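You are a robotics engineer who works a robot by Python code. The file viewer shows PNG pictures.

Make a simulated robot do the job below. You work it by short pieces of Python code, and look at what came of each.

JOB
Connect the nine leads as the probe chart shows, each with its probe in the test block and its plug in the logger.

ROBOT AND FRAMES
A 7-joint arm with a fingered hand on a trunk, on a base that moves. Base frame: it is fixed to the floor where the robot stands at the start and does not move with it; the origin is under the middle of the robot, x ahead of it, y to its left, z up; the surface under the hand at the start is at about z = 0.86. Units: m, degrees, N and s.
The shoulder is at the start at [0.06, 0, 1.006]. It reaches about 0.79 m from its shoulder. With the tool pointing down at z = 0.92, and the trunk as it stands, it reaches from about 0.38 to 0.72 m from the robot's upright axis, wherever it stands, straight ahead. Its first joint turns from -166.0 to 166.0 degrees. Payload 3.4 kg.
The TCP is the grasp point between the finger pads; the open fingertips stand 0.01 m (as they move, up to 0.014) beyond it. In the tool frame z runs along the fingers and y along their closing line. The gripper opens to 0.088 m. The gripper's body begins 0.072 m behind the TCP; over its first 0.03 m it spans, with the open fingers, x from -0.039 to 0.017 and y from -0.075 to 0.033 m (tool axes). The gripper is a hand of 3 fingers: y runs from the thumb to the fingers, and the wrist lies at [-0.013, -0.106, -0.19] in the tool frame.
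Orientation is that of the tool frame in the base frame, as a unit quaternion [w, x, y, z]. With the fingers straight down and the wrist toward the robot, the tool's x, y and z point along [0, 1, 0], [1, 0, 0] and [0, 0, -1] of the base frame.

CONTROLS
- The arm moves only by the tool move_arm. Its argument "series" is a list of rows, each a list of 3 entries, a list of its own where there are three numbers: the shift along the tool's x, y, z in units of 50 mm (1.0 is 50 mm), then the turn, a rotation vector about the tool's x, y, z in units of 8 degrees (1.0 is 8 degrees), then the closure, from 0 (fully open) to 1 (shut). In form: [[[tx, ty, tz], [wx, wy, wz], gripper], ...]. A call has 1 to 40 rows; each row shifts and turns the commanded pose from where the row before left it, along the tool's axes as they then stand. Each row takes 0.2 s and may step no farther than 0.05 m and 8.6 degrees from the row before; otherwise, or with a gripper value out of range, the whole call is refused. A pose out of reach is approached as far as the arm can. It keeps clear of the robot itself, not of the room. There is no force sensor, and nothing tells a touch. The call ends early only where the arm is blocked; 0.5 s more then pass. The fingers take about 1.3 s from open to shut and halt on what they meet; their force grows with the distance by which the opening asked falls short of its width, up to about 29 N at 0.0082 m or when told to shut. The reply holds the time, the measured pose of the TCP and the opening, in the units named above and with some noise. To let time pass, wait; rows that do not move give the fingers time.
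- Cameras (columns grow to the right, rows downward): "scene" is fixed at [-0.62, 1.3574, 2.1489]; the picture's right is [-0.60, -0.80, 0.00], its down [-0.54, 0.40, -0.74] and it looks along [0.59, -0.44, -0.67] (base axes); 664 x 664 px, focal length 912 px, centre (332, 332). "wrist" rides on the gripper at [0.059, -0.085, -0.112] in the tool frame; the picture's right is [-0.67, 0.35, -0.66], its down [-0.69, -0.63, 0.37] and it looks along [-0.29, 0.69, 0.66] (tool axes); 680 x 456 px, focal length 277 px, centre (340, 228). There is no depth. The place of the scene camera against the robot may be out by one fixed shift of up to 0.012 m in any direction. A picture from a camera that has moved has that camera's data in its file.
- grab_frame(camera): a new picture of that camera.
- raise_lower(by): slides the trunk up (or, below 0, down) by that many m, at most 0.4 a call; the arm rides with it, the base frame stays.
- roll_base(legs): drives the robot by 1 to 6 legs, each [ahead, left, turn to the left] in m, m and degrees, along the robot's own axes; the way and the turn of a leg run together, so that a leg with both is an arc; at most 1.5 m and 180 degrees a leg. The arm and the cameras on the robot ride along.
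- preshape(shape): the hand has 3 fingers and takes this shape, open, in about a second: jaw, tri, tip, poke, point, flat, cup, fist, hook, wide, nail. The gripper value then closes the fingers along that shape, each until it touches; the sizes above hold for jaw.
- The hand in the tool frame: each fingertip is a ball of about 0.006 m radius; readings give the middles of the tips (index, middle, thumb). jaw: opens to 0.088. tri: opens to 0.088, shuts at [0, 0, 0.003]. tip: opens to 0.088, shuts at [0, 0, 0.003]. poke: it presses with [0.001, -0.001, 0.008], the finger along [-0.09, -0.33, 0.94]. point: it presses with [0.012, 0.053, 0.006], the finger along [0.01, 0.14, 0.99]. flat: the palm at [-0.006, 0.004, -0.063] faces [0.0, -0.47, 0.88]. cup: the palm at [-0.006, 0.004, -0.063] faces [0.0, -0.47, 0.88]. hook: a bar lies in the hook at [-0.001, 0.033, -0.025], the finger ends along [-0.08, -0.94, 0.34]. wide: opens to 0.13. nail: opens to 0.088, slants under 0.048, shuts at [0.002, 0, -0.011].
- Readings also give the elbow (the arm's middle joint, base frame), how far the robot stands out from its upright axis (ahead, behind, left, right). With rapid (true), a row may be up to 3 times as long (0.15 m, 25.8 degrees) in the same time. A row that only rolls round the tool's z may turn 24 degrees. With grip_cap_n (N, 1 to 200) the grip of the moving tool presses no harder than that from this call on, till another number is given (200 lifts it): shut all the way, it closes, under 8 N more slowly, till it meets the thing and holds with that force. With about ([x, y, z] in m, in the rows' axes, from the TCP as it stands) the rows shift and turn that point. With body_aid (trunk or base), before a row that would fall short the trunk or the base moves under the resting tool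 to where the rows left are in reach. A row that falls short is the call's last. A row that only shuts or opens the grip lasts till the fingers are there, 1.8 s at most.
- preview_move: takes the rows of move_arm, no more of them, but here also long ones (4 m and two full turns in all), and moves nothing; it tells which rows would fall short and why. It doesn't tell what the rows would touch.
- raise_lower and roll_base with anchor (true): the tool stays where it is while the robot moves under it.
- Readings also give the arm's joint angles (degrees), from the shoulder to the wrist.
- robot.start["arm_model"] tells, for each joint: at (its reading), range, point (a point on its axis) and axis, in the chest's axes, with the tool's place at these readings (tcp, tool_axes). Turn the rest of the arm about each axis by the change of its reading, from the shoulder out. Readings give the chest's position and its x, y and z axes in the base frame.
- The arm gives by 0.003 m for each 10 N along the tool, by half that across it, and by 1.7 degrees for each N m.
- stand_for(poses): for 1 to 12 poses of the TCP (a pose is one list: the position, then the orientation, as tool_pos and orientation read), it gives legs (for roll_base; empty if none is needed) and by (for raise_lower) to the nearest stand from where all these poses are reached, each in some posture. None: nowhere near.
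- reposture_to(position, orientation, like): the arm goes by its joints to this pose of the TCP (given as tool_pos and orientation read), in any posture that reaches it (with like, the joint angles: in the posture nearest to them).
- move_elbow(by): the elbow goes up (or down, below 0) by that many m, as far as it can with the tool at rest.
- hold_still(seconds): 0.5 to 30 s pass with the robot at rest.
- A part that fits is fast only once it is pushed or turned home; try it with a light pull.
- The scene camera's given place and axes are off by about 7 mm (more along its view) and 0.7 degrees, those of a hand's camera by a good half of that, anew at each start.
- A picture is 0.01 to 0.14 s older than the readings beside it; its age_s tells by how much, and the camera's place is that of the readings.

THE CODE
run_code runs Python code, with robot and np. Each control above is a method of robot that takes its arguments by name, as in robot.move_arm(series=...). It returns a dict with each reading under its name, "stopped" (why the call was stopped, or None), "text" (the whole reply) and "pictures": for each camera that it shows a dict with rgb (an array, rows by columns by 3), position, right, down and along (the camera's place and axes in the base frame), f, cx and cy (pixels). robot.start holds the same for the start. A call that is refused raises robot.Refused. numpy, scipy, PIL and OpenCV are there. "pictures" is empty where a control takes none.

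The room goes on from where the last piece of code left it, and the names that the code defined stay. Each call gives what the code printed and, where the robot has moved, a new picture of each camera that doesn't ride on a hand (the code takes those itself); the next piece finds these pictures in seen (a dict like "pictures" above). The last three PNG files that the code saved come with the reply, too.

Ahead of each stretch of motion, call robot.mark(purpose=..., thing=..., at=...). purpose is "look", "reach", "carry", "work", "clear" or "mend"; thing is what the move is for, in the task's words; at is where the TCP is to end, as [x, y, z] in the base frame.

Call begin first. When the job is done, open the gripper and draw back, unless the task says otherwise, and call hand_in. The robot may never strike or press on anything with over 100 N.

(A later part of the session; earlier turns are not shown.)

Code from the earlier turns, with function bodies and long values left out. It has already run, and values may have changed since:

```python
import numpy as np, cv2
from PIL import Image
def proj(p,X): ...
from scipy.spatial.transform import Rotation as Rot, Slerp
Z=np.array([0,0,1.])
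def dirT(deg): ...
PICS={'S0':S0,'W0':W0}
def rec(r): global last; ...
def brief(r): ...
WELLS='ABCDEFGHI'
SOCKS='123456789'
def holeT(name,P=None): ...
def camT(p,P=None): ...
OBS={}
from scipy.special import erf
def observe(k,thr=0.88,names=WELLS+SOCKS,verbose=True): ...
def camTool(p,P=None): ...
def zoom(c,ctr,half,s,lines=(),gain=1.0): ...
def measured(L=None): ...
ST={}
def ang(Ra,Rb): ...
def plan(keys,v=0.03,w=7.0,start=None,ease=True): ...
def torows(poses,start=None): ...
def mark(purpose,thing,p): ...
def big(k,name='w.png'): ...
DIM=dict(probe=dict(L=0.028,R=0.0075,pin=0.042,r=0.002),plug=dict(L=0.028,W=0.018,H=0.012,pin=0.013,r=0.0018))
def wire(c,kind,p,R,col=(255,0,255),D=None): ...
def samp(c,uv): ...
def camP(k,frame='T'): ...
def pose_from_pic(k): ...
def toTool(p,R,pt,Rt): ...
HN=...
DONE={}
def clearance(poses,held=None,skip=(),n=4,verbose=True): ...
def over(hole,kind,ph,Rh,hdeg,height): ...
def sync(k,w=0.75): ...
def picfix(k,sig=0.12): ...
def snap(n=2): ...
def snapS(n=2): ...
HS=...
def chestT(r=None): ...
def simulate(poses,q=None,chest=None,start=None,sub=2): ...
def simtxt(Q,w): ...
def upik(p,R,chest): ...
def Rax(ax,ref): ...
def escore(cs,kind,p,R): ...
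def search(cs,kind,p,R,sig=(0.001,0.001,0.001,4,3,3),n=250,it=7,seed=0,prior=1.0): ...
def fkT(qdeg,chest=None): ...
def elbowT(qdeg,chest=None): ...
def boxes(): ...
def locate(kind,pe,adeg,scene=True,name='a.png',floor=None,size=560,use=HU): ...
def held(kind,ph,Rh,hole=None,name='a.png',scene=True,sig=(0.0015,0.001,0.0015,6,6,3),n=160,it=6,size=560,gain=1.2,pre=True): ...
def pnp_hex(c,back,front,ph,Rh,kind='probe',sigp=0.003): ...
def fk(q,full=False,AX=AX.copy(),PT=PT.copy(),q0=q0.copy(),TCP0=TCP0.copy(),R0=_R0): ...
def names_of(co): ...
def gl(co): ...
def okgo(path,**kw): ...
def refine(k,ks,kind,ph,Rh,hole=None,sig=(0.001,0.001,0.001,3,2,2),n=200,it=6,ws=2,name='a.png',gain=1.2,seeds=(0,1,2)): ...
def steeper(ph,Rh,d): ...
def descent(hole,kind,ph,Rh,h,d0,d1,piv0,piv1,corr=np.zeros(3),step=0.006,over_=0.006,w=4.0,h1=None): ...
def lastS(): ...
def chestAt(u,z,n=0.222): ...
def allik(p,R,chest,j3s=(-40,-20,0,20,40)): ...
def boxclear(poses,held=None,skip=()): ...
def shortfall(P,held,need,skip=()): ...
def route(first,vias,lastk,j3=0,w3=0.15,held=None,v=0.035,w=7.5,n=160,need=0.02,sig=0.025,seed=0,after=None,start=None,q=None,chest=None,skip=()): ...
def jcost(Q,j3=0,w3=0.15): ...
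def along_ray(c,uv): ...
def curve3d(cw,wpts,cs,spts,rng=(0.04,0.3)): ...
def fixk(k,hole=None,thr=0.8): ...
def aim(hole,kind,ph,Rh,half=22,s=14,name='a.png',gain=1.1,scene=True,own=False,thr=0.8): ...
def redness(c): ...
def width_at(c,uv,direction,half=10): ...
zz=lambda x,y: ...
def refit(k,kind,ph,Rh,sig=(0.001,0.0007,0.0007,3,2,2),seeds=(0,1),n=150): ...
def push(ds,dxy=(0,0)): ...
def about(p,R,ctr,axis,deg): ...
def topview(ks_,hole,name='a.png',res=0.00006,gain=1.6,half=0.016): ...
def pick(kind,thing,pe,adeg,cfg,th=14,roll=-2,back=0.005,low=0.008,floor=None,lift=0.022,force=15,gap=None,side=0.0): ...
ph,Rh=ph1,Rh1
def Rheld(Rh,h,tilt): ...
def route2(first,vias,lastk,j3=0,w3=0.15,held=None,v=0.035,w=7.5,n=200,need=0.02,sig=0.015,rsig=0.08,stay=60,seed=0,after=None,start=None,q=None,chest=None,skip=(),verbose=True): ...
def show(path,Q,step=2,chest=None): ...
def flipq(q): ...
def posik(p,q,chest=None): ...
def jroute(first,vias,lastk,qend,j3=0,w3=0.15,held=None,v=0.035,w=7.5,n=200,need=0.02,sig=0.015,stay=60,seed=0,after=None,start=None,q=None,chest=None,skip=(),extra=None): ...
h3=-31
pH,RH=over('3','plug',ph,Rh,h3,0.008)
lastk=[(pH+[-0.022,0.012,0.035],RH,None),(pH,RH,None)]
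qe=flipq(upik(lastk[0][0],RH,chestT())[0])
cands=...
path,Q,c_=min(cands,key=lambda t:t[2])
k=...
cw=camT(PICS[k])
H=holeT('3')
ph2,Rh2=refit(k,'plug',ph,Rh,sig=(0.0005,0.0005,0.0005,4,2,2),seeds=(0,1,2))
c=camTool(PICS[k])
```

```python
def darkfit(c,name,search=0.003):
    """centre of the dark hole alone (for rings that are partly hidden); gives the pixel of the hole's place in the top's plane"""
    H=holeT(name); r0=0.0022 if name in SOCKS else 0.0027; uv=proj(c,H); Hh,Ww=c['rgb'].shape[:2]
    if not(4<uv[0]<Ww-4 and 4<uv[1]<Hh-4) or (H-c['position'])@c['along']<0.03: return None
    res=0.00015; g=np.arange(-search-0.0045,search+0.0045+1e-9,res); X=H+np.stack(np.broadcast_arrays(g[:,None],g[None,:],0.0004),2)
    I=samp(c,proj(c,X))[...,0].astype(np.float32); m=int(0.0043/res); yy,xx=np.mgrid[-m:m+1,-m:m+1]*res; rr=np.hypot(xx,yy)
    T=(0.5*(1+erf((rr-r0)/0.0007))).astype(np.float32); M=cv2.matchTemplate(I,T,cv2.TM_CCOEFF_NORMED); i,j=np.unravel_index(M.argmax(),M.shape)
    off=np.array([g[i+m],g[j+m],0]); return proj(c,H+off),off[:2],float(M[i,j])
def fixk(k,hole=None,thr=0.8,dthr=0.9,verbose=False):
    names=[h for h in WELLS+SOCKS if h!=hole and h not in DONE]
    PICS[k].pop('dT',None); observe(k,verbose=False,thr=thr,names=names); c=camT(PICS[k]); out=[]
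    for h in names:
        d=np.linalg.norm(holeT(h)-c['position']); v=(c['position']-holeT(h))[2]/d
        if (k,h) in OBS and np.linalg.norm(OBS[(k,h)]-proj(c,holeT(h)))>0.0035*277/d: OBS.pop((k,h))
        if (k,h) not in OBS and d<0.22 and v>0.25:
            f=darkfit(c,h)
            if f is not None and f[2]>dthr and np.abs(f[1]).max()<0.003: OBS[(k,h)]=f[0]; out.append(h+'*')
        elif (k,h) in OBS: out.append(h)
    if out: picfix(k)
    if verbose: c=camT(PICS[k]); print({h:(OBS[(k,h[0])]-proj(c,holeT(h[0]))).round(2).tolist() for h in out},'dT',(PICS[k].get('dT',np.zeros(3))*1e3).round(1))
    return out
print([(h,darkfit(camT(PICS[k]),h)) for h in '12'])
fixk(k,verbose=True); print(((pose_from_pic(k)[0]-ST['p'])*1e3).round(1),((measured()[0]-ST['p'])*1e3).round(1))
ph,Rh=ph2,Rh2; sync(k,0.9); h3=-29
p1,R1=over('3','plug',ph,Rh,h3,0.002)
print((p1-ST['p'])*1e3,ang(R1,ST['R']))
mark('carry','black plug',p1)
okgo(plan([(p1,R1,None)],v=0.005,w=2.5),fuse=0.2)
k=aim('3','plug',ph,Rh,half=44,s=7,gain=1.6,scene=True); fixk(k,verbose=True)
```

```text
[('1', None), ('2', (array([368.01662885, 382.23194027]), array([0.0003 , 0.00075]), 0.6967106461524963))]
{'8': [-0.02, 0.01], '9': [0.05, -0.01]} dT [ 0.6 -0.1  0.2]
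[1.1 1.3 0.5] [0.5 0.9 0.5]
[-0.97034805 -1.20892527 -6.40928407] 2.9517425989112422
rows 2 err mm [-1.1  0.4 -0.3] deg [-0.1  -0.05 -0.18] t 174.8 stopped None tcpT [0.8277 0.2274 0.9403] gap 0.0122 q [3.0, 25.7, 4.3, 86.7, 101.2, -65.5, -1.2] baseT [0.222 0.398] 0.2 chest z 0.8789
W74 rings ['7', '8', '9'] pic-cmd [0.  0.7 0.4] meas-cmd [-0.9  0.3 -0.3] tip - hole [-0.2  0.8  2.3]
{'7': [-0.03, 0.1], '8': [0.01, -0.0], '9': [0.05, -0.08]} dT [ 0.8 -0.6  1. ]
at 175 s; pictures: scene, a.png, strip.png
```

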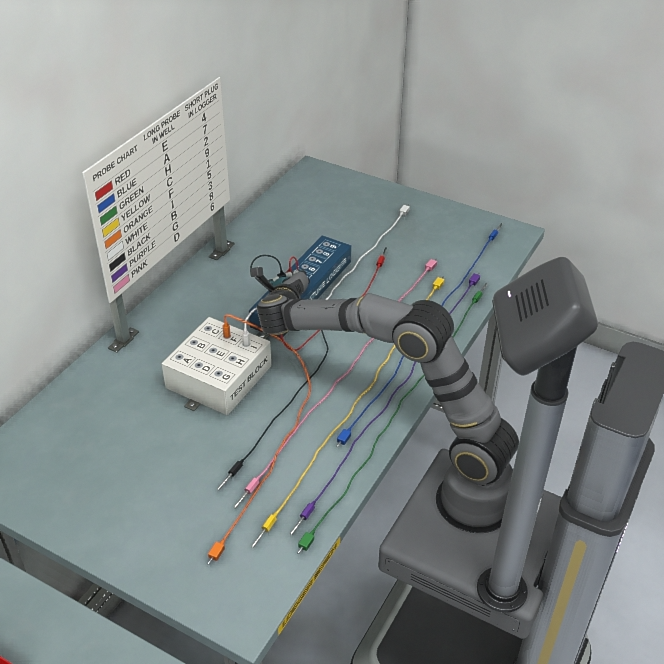

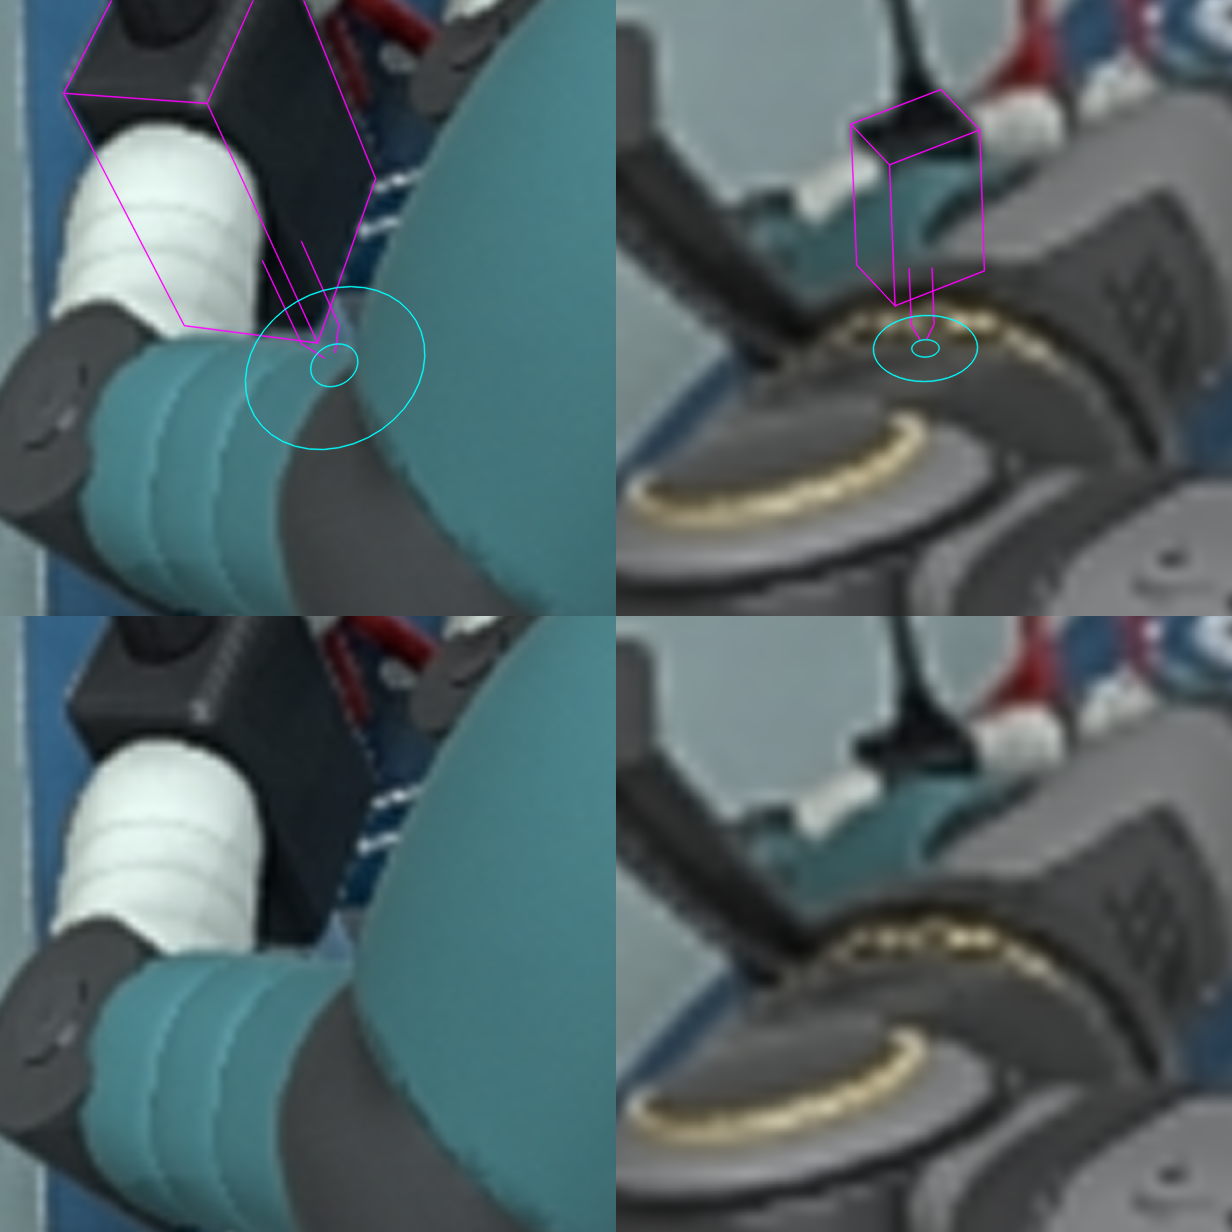

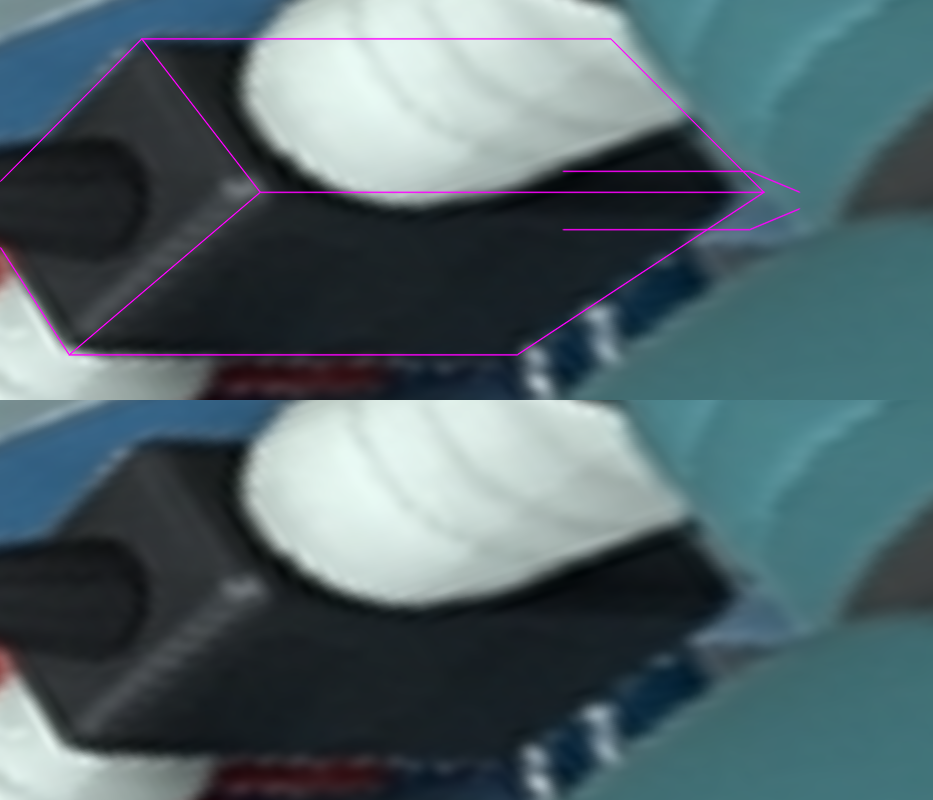

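```python
sync(k,0.85)
P=[over('3','plug',ph,Rh,h3,z_)+(1.0,) for z_ in (0.0005,-0.003,-0.0065)]
mark('work','black plug into socket 3',P[-1][0])
okgo(P,fuse=0); print(last['fingertips'])
k=aim('3','plug',ph,Rh,half=44,s=7,gain=1.6,scene=True); big(k)
```

```text
rows 3 err mm [-2.  -1.1  1.4] deg [-0.21 -0.2  -0.19] t 175.9 stopped None tcpT [0.8267 0.2262 0.9334] gap 0.0119 q [3.0, 26.2, 4.1, 87.5, 100.6, -65.0, 0.2] baseT [0.222 0.398] 0.2 chest z 0.879
[[0.0028, 0.01, -0.0115], [-0.0072, -0.0017, -0.0495], [0.0031, -0.0138, -0.0117]]
W75 rings ['7', '8', '9'] pic-cmd [-0.6 -0.6  1. ] meas-cmd [-2.  -1.1  1.4] tip - hole [-0.5 -0.7 -5.5]
at 176 s; pictures: scene, a.png, strip.png, w.png
```

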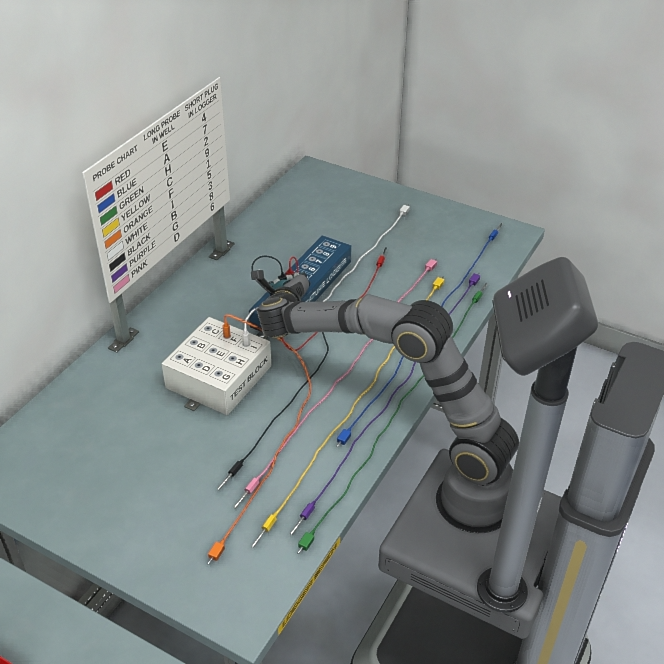

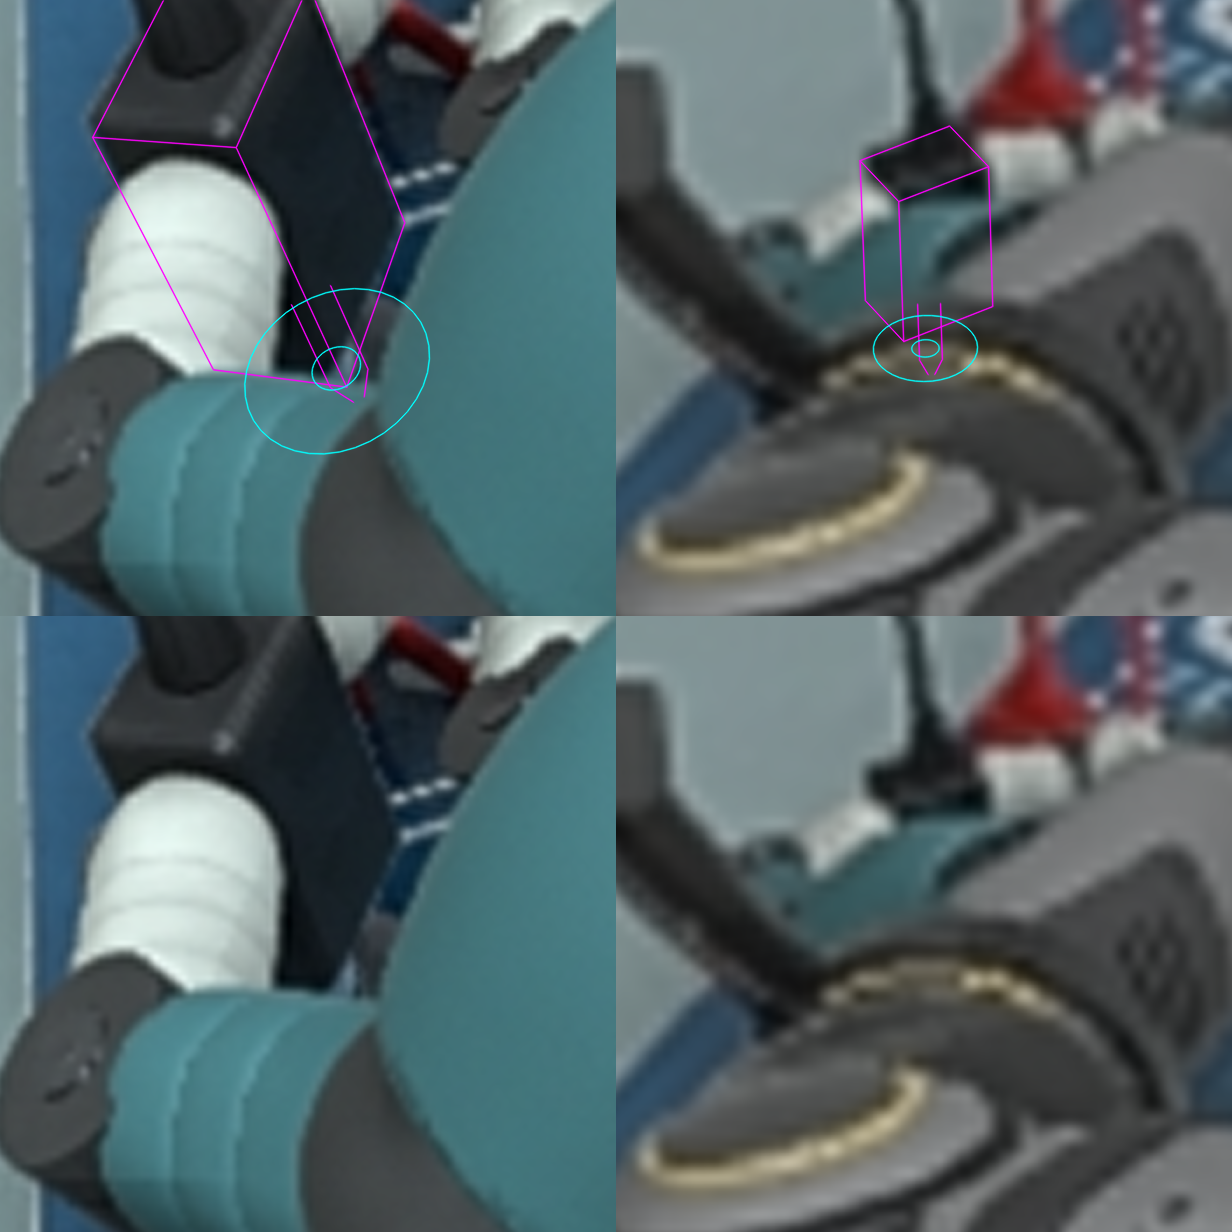

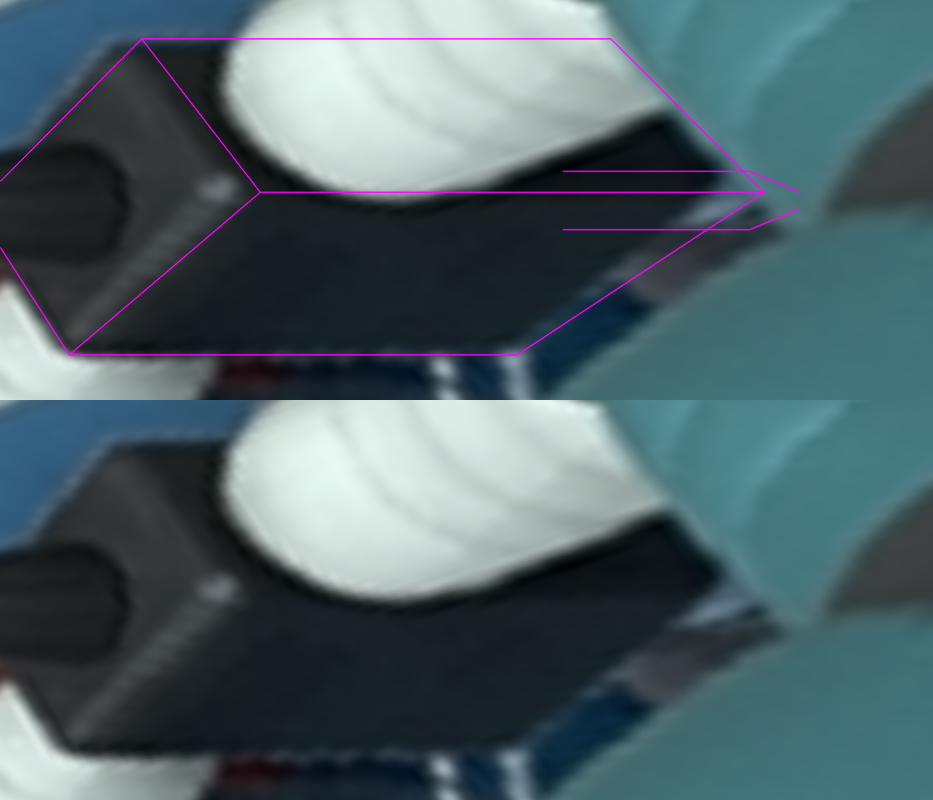

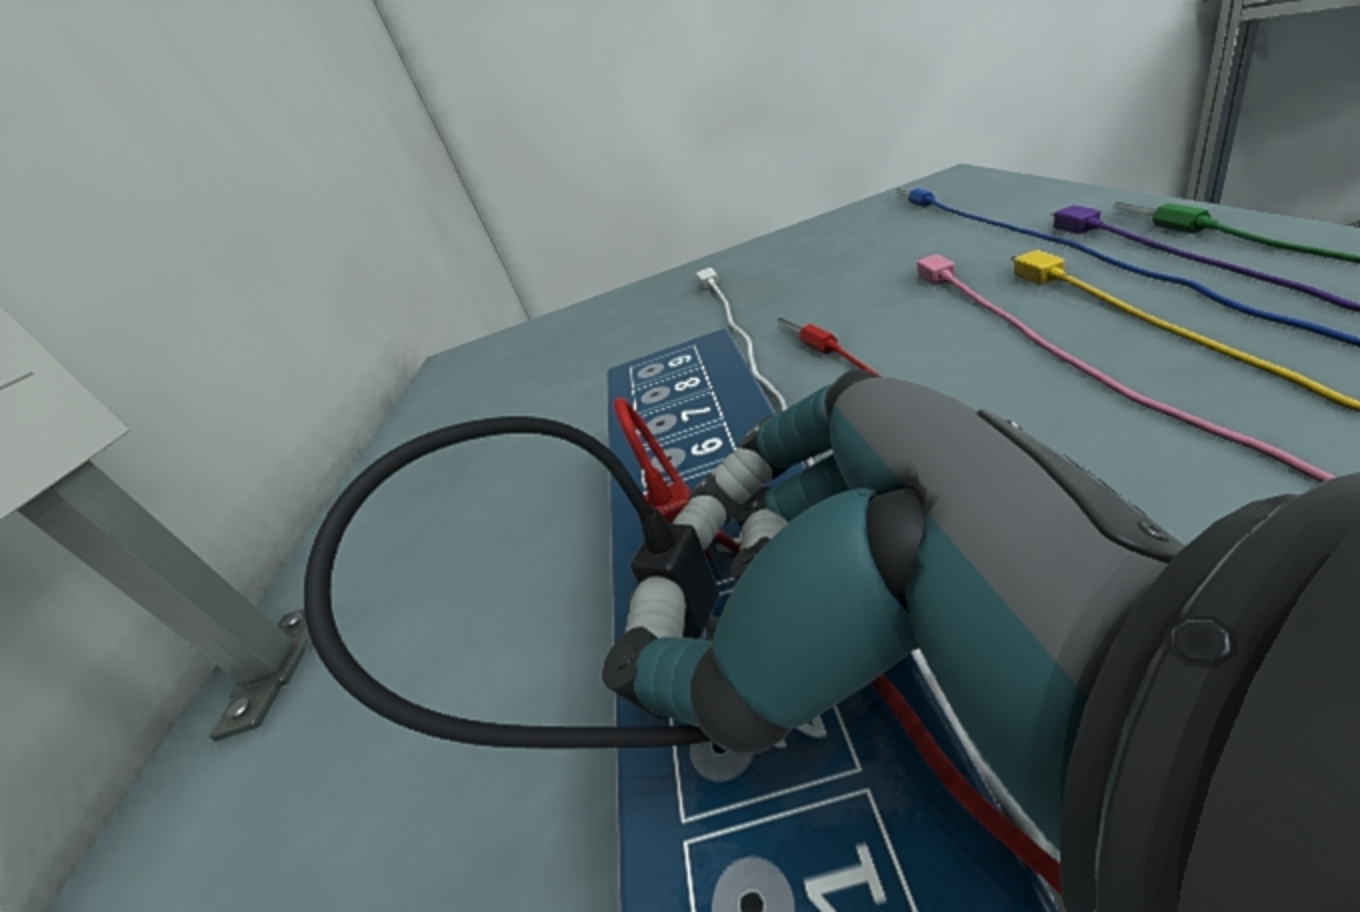

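```python
def drive(hole,kind,ph,Rh,h,steps,corr=np.zeros(3),lean=0.22):
    """steps: (depth, extra push, pitch-up)"""
    P=[]
    for d,e,pv in steps:
        p,R=over(hole,kind,*steeper(ph,Rh,pv),h,-d); P.append((p+corr-Z*e+dirT(h)*lean*e,R,1.0))
    return P
def run(P):
    r=rec(robot.move_arm(series=torows(P))); ST['p'],ST['R'],ST['g']=np.array(P[-1][0]),P[-1][1],P[-1][2]
    print('lag',((measured()[0]-ST['p'])*1e3).round(1),Rot.from_matrix(measured()[1]@ST['R'].T).as_rotvec(degrees=True).round(2),end=' '); brief(r); print(last['fingertips'])
corr=np.array([0.0003,0.0004,0])
P=drive('3','plug',ph,Rh,h3,[(0.0065,0.003,1),(0.0085,0.005,2),(0.011,0.006,3),(0.0135,0.0065,4),(0.0142,0.007,4)],corr)
pS,RS=drive('3','plug',ph,Rh,h3,[(0.0142,0,4)],corr)[0][:2]
clearance([(pS-Z*0.003,RS,1)],n=7); print(simtxt(*simulate(P)))
mark('work','black plug into socket 3',pS)
run(P)
ph5,Rh5=steeper(ph,Rh,4)
def seated(hole,kind,ph,Rh,gain=1.5,name='a.png',scene=True):
    """fits the held end in the wrist picture and tells how far its face is from the top"""
    k=snap(4); r=fixk(k); pt,Rt=pose_from_pic(k); H=holeT(hole); cw=camP(k); L=DIM[kind]['L']/2
    Rw=Rax(-Z,Rt@Rh); zs=np.arange(-0.002,0.009,0.00025); best=[]
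    for z_ in zs: best.append(escore([cw],kind,H+Z*(L+z_),Rw))
    z0=zs[int(np.argmax(best))]
    out=[search([cw],kind,H+Z*(L+z_),Rw,sig=(0.0015,0.0004,0.0004,5,1.5,1.5),n=120,it=5,seed=i) for i,z_ in enumerate((z0,0.0))]
    pw,Rw2,s=max(out,key=lambda t:t[2]); a,b=toTool(pw,Rw2,pt,Rt); face=pw+Rw2[:,0]*L-H
    print(k,'rings',r,'pic-cmd',((pt-ST['p'])*1e3).round(1),'face - hole',(face*1e3).round(1),'axis',Rw2[:,0].round(3),'in hand',(a*1e3).round(1),'score',round(s))
    cols=[]; Rs=Rax(-Z,Rw2)
    for c,g in [(cw,gain)]+([(camT(PICS[snapS(6)]),1.2)] if scene else []):
        half=c['f']*0.027/((pw-c['position'])@c['along']); s_=280/half+1e-6
        cols.append(np.vstack([zoom(c,proj(c,H+Z*L),half,s_,w_,g)[:560,:560] for w_ in (wire(c,kind,H+Z*L,Rs)[:-4],())]))
    Image.fromarray(np.hstack(cols)).save(name); return k,face
kA,fA=seated('3','plug',ph5,Rh5,gain=2)
```

```text
clear: orange arc -37mm wrist@0, white arc -37mm flange@0, in 4 2mm idip@0, red loop 3mm idip@0, logger 9mm mpip@0, tail 4 11mm idip@0, tail I 12mm wrist@0
end [  4.  28.   5.  86. 104. -65.  -4.] j1 3..4 j4 86..87 j5 101..104 j6 -65..-65 j7 -4..-1 step 1 miss 0
lag [-3.2 -1.8  3.4] [-0.1  -0.3  -0.11] t 177.2 stopped None tcpT [0.8259 0.2251 0.9204] gap 0.0102 q [4.0, 27.2, 5.0, 86.2, 103.7, -64.9, -4.0] baseT [0.222 0.398] 0.2 chest z 0.8798
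[[0.0034, 0.0098, -0.0095], [-0.0072, -0.0017, -0.0495], [0.0036, -0.0145, -0.011]]
W76 rings ['1', '8', '9'] pic-cmd [-2.6 -1.5  4.2] face - hole [-0.   0.7  1. ] axis [-0.001  0.049 -0.999] in hand [-0.1 -3.2 -7.9] score 73
at 177 s; pictures: scene, a.png
```

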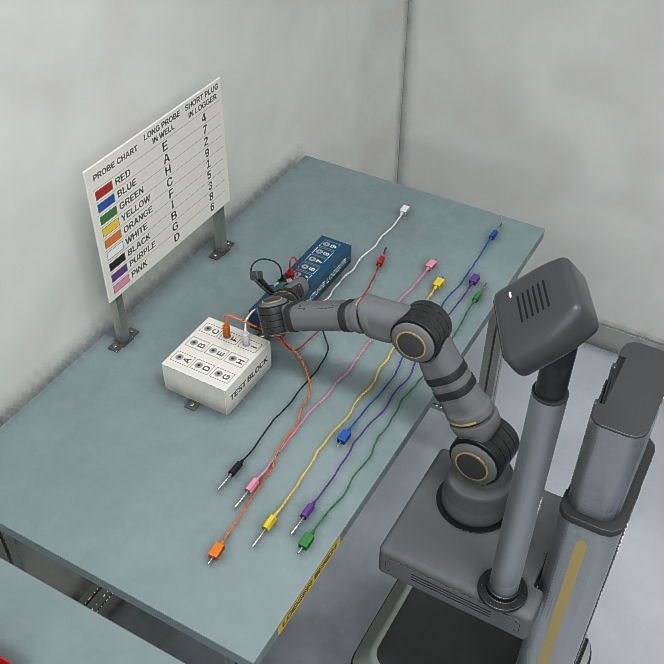

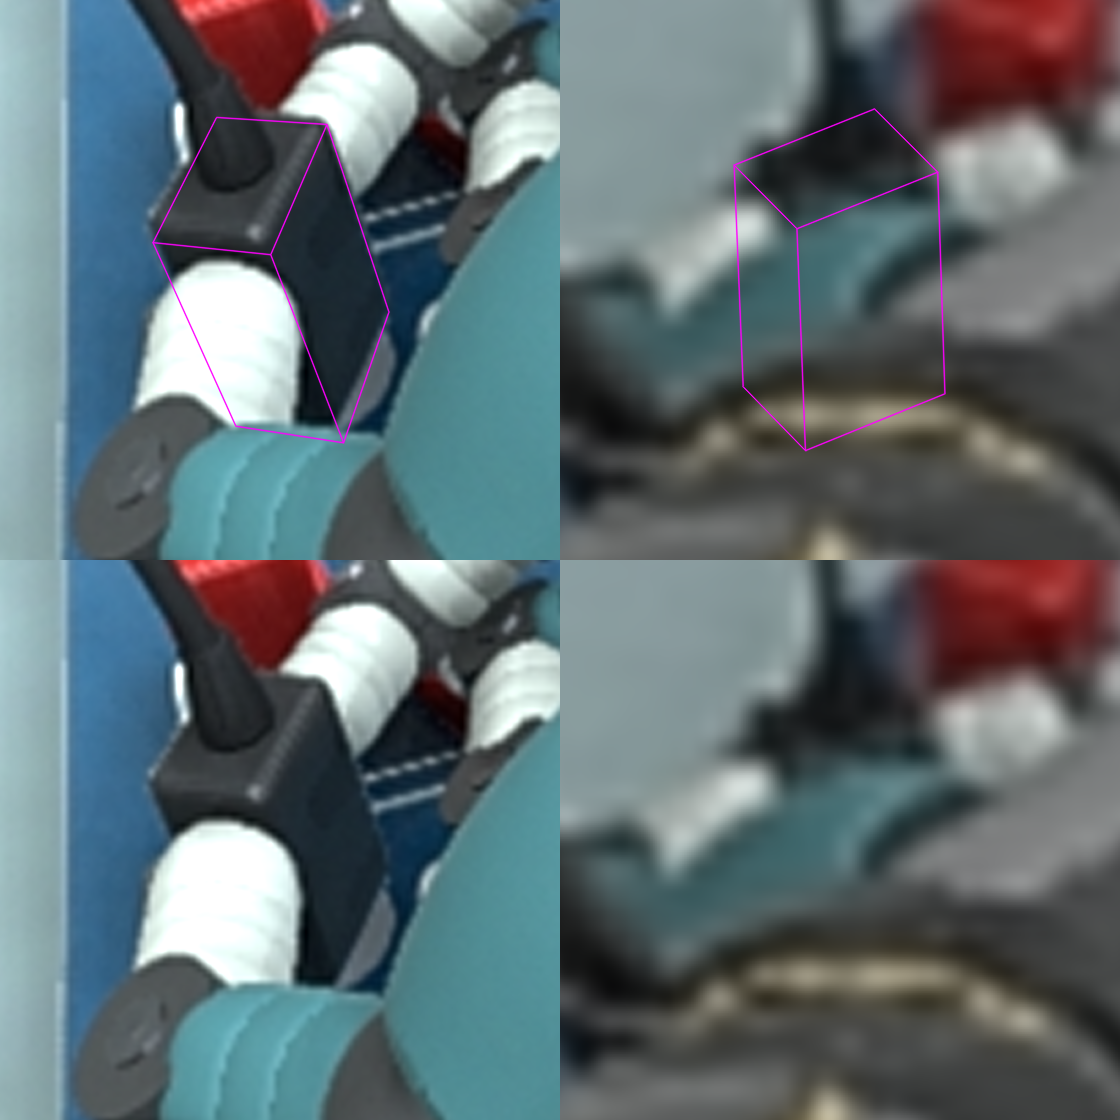

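```python
push((0.001,0.002,0.003),(0.0009,0.0014))
kB,fB=seated('3','plug',ph5,Rh5,gain=2)
```

```text
lag [-4.7 -3.   6.1] [-0.14 -0.36 -0.24] t 178.0 stopped None tcpT [0.826  0.2255 0.92  ] gap 0.0104 q [3.9, 27.5, 5.0, 85.9, 103.7, -65.2, -3.9] baseT [0.222 0.398] 0.2 chest z 0.8798
[[0.0034, 0.0098, -0.0095], [-0.0072, -0.0017, -0.0495], [0.0036, -0.0145, -0.011]]
W77 rings ['1', '8', '9'] pic-cmd [-3.5 -2.5  7.1] face - hole [0.2 0.4 0.1] axis [ 0.008  0.042 -0.999] in hand [-0.5 -2.6 -7.2] score 75
at 178 s; pictures: scene, a.png
```

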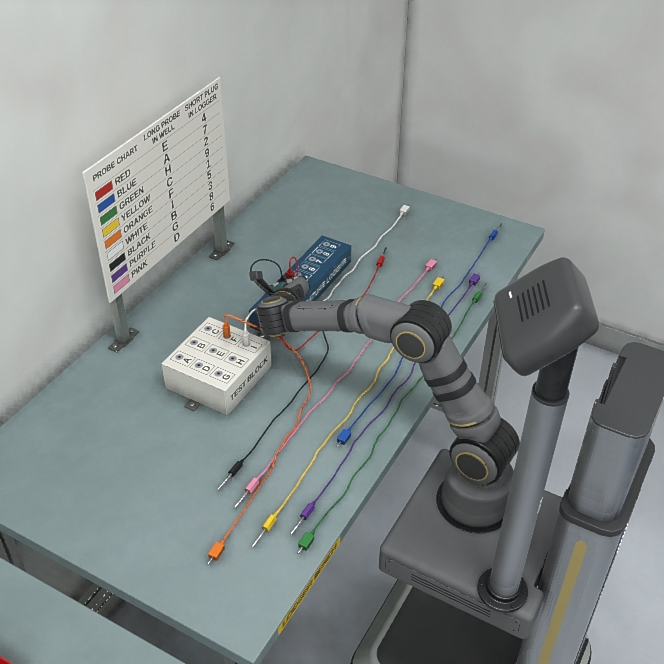

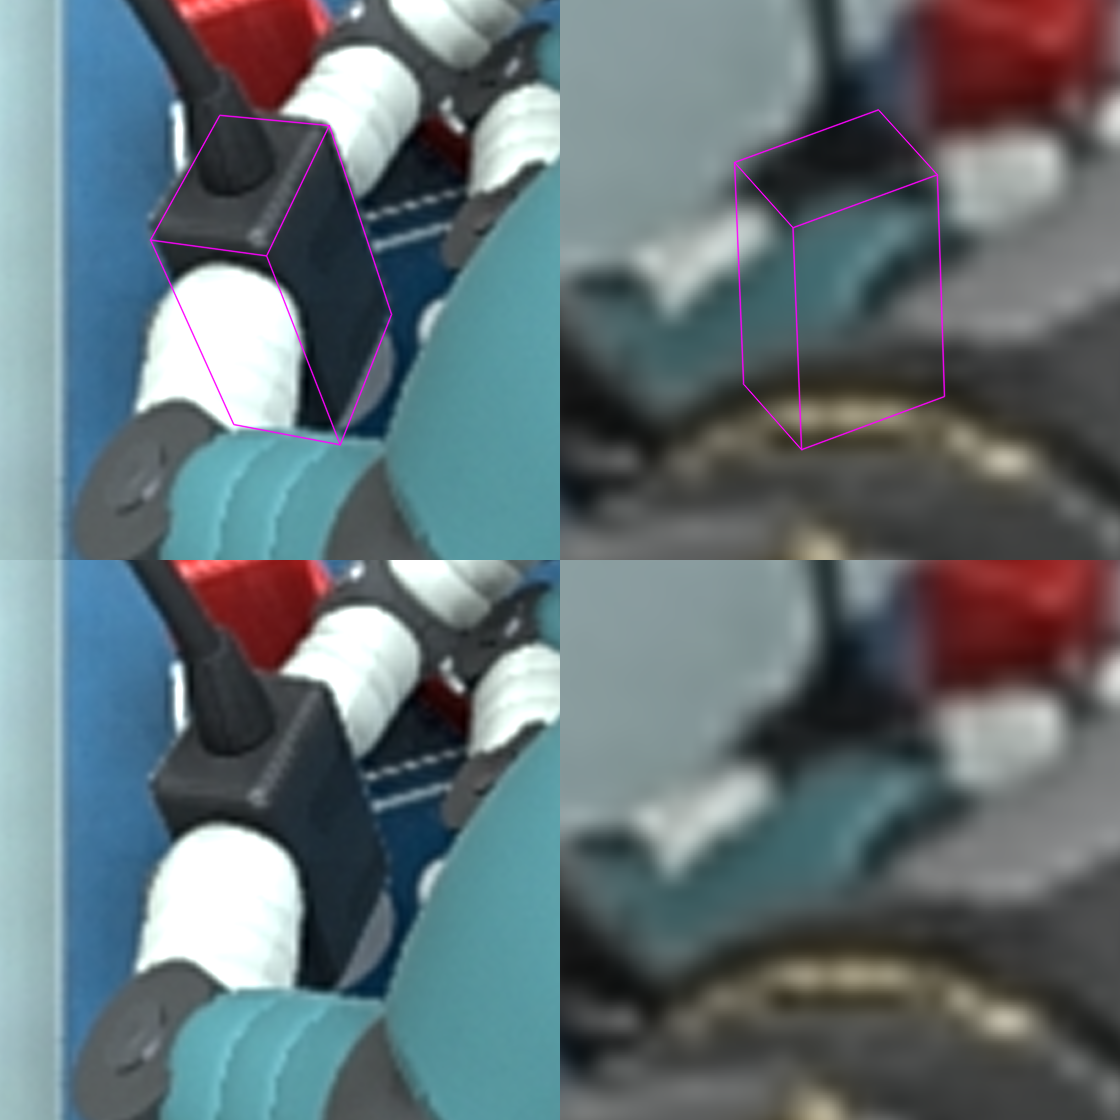

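```python
pt,Rt=pose_from_pic(kB); H=holeT('3')
for nm,s_ in zip(HN,HS): 
    c_=pt+Rt@s_[:3]-H; print(nm,(c_*1e3).round(0),'bottom',round((c_[2]-s_[3])*1e3))
big(kB); cs=camT(PICS[lastS()]); Image.fromarray(zoom(cs,np.array([275,310.]),60,9,(),1.2)).save('s.png')
```

```text
itip [ -7. -10.  18.] bottom 11
idip [-18. -18.  19.] bottom 11
ipip [-32. -23.  28.] bottom 20
iprox [-39. -17.  36.] bottom 28
imcp [-47.  -9.  43.] bottom 33
mpip [-30.  -7.  18.] bottom 9
mprox [-42.  -7.  22.] bottom 14
mmcp [-54.  -3.  28.] bottom 17
mdip [-20.   8.  22.] bottom 14
ttip [ 3. 11. 18.] bottom 11
tip_ [ 9. 30. 23.] bottom 14
tmcp [-7. 41. 30.] bottom 19
tbase [-29.  44.  39.] bottom 23
palm [-57.  23.  43.] bottom 23
heel [-59.  59.  50.] bottom 25
flange [-67.  97.  61.] bottom 24
flange2 [-79. 133.  77.] bottom 39
wrist [-93. 170.  95.] bottom 43
camera [-13. 111. 125.] bottom 104
at 178 s; pictures: w.png, s.png
```

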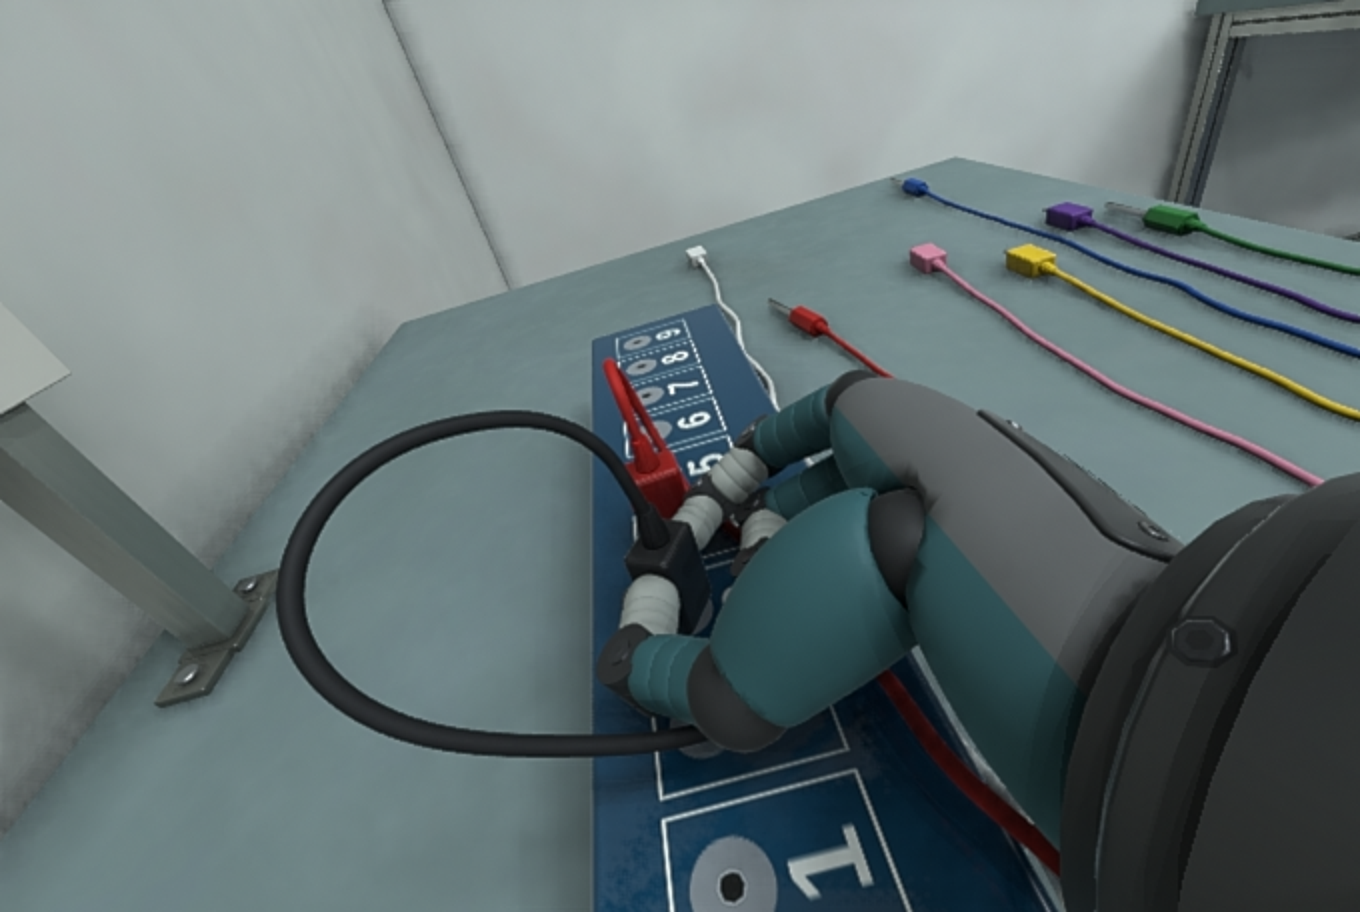

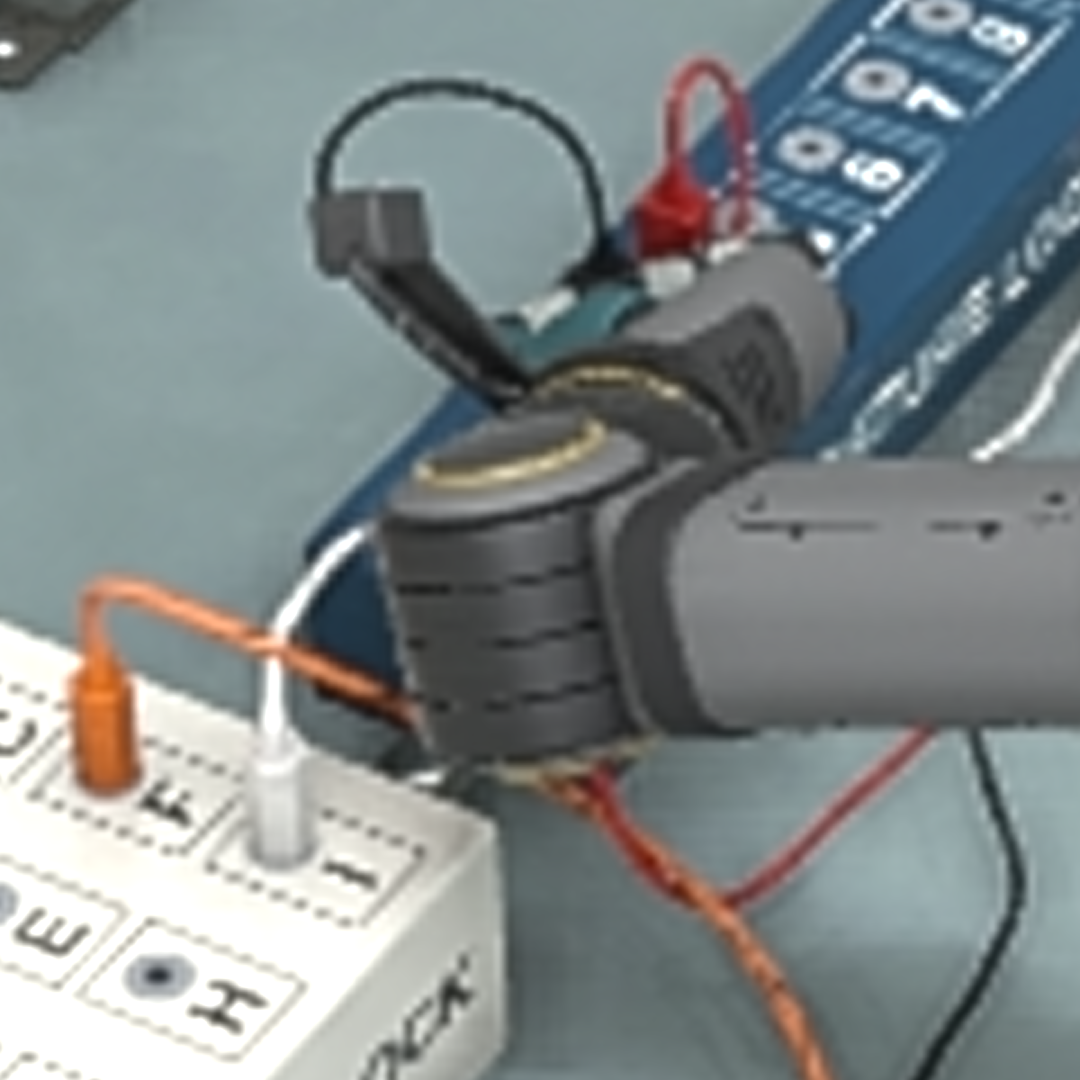

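```python
tgt=pt+np.array([0.0004,0.0008,0.0036])
mark('work','light pull on black plug',tgt)
run([(ST['p']+(tgt-ST['p'])*t_,ST['R'],1.0) for t_ in (0.45,0.8,1.0)])
kC,fC=seated('3','plug',ph5,Rh5,gain=2)
print(((pose_from_pic(kC)[0]-pt)*1e3).round(1))
```

```text
lag [ 0.3 -0.2 -1.9] [ 0.04 -0.06 -0.21] t 179.1 stopped None tcpT [0.8278 0.227  0.9231] gap 0.0094 q [4.0, 27.0, 5.1, 85.8, 104.2, -65.3, -4.8] baseT [0.222 0.398] 0.2 chest z 0.8791
[[0.0034, 0.0098, -0.0095], [-0.0072, -0.0017, -0.0495], [0.0026, -0.0136, -0.0103]]
W78 rings ['1', '8', '9'] pic-cmd [ 0.3 -0.5 -1.8] face - hole [ 0.1  0.3 -0.3] axis [-0.009  0.032 -0.999] in hand [-2.6 -2.1 -6.4] score 65
[0.7 0.3 1.8]
at 179 s; pictures: scene, a.png
```

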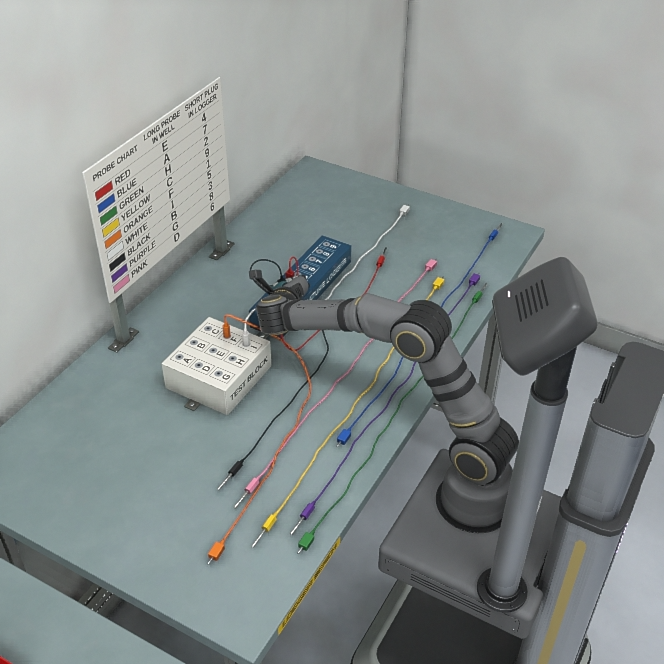

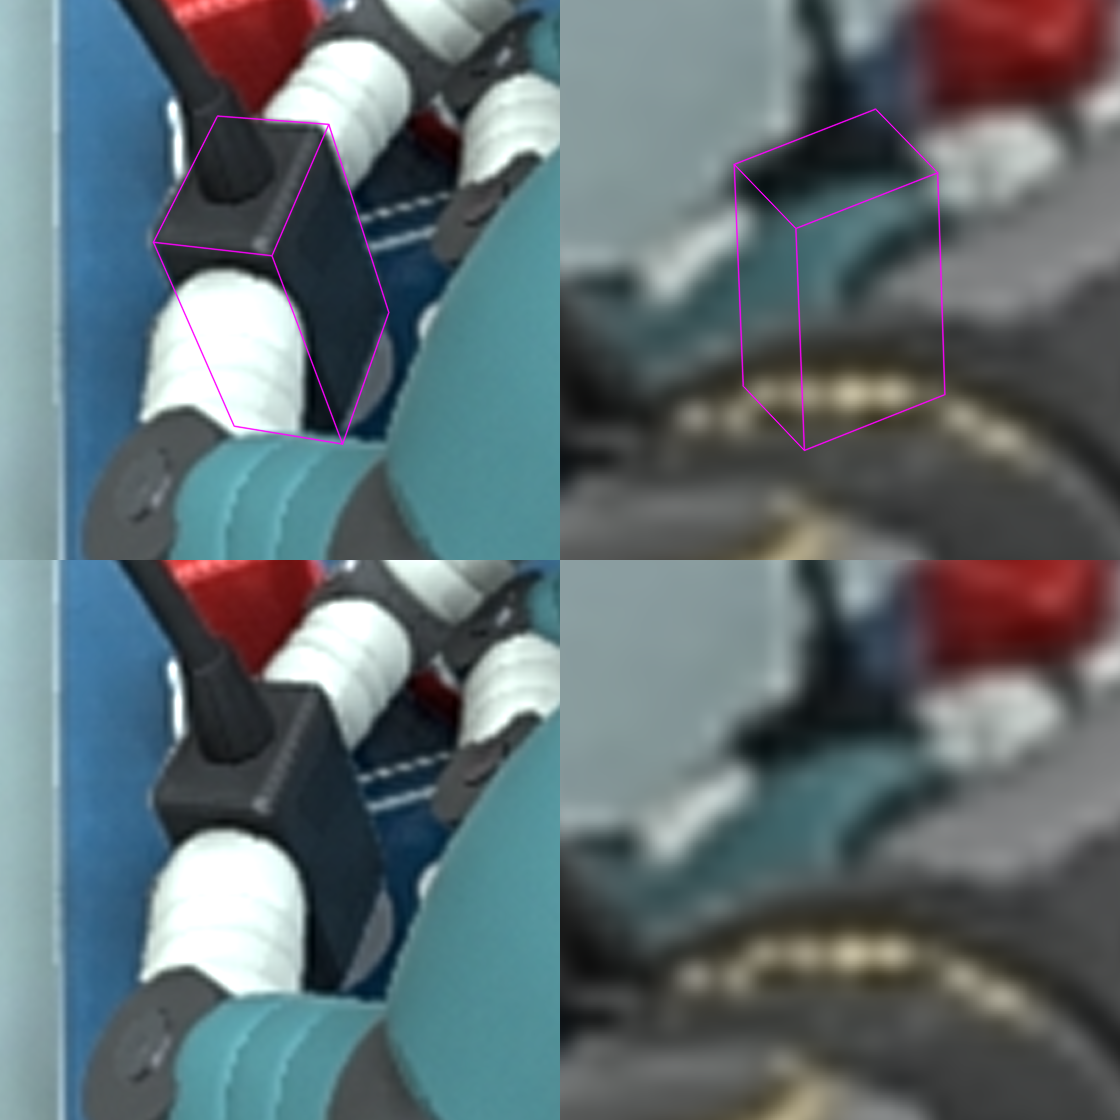

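```python
DONE['3']='black'
def trace(c,pts,D=0.0036,half=9,ref=None):
    """3D points of a dark cable from its apparent width; pts in the doubled picture, in order along it"""
    U=np.array(pts,float)/2; out=[]
    for i,uv in enumerate(U):
        d0=U[min(i+1,len(U)-1)]-U[max(i-1,0)]; w_,d_=width_at(c,uv,d0,half=half); out.append(c['position']+d_*D/w_)
    out=np.array(out)
    if ref is not None: print(((out-ref)*1e3).round(0).tolist())
    return out
cw=camT(PICS[kC]); big(kC)
X=trace(cw,[(520,420),(420,440),(330,510),(292,600),(320,685),(400,735),(470,748),(540,750),(585,748)],ref=holeT('3'))
for uv in [(620,746),(690,740)]:
    d_=along_ray(cw,np.array(uv)/2); print(uv,[((cw['position']+d_*(H[2]+z_-cw['position'][2])/d_[2]-H)*1e3).round(0) for z_ in (0.002,0.01,0.02)])
```

```text
[[168.0, -456.0, -162.0], [358.0, -599.0, -220.0], [273.0, -262.0, -87.0], [925.0, -813.0, -603.0], [561.0, -393.0, -427.0], [43.0, 48.0, 50.0], [34.0, 50.0, 44.0], [25.0, 49.0, 36.0], [18.0, 49.0, 33.0]]
(620, 746) [array([21., 33.,  2.]), array([18., 37., 10.]), array([15., 43., 20.])]
(690, 740) [array([ 4., 36.,  2.]), array([ 3., 40., 10.]), array([ 1., 45., 20.])]
at 179 s; pictures: w.png
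```

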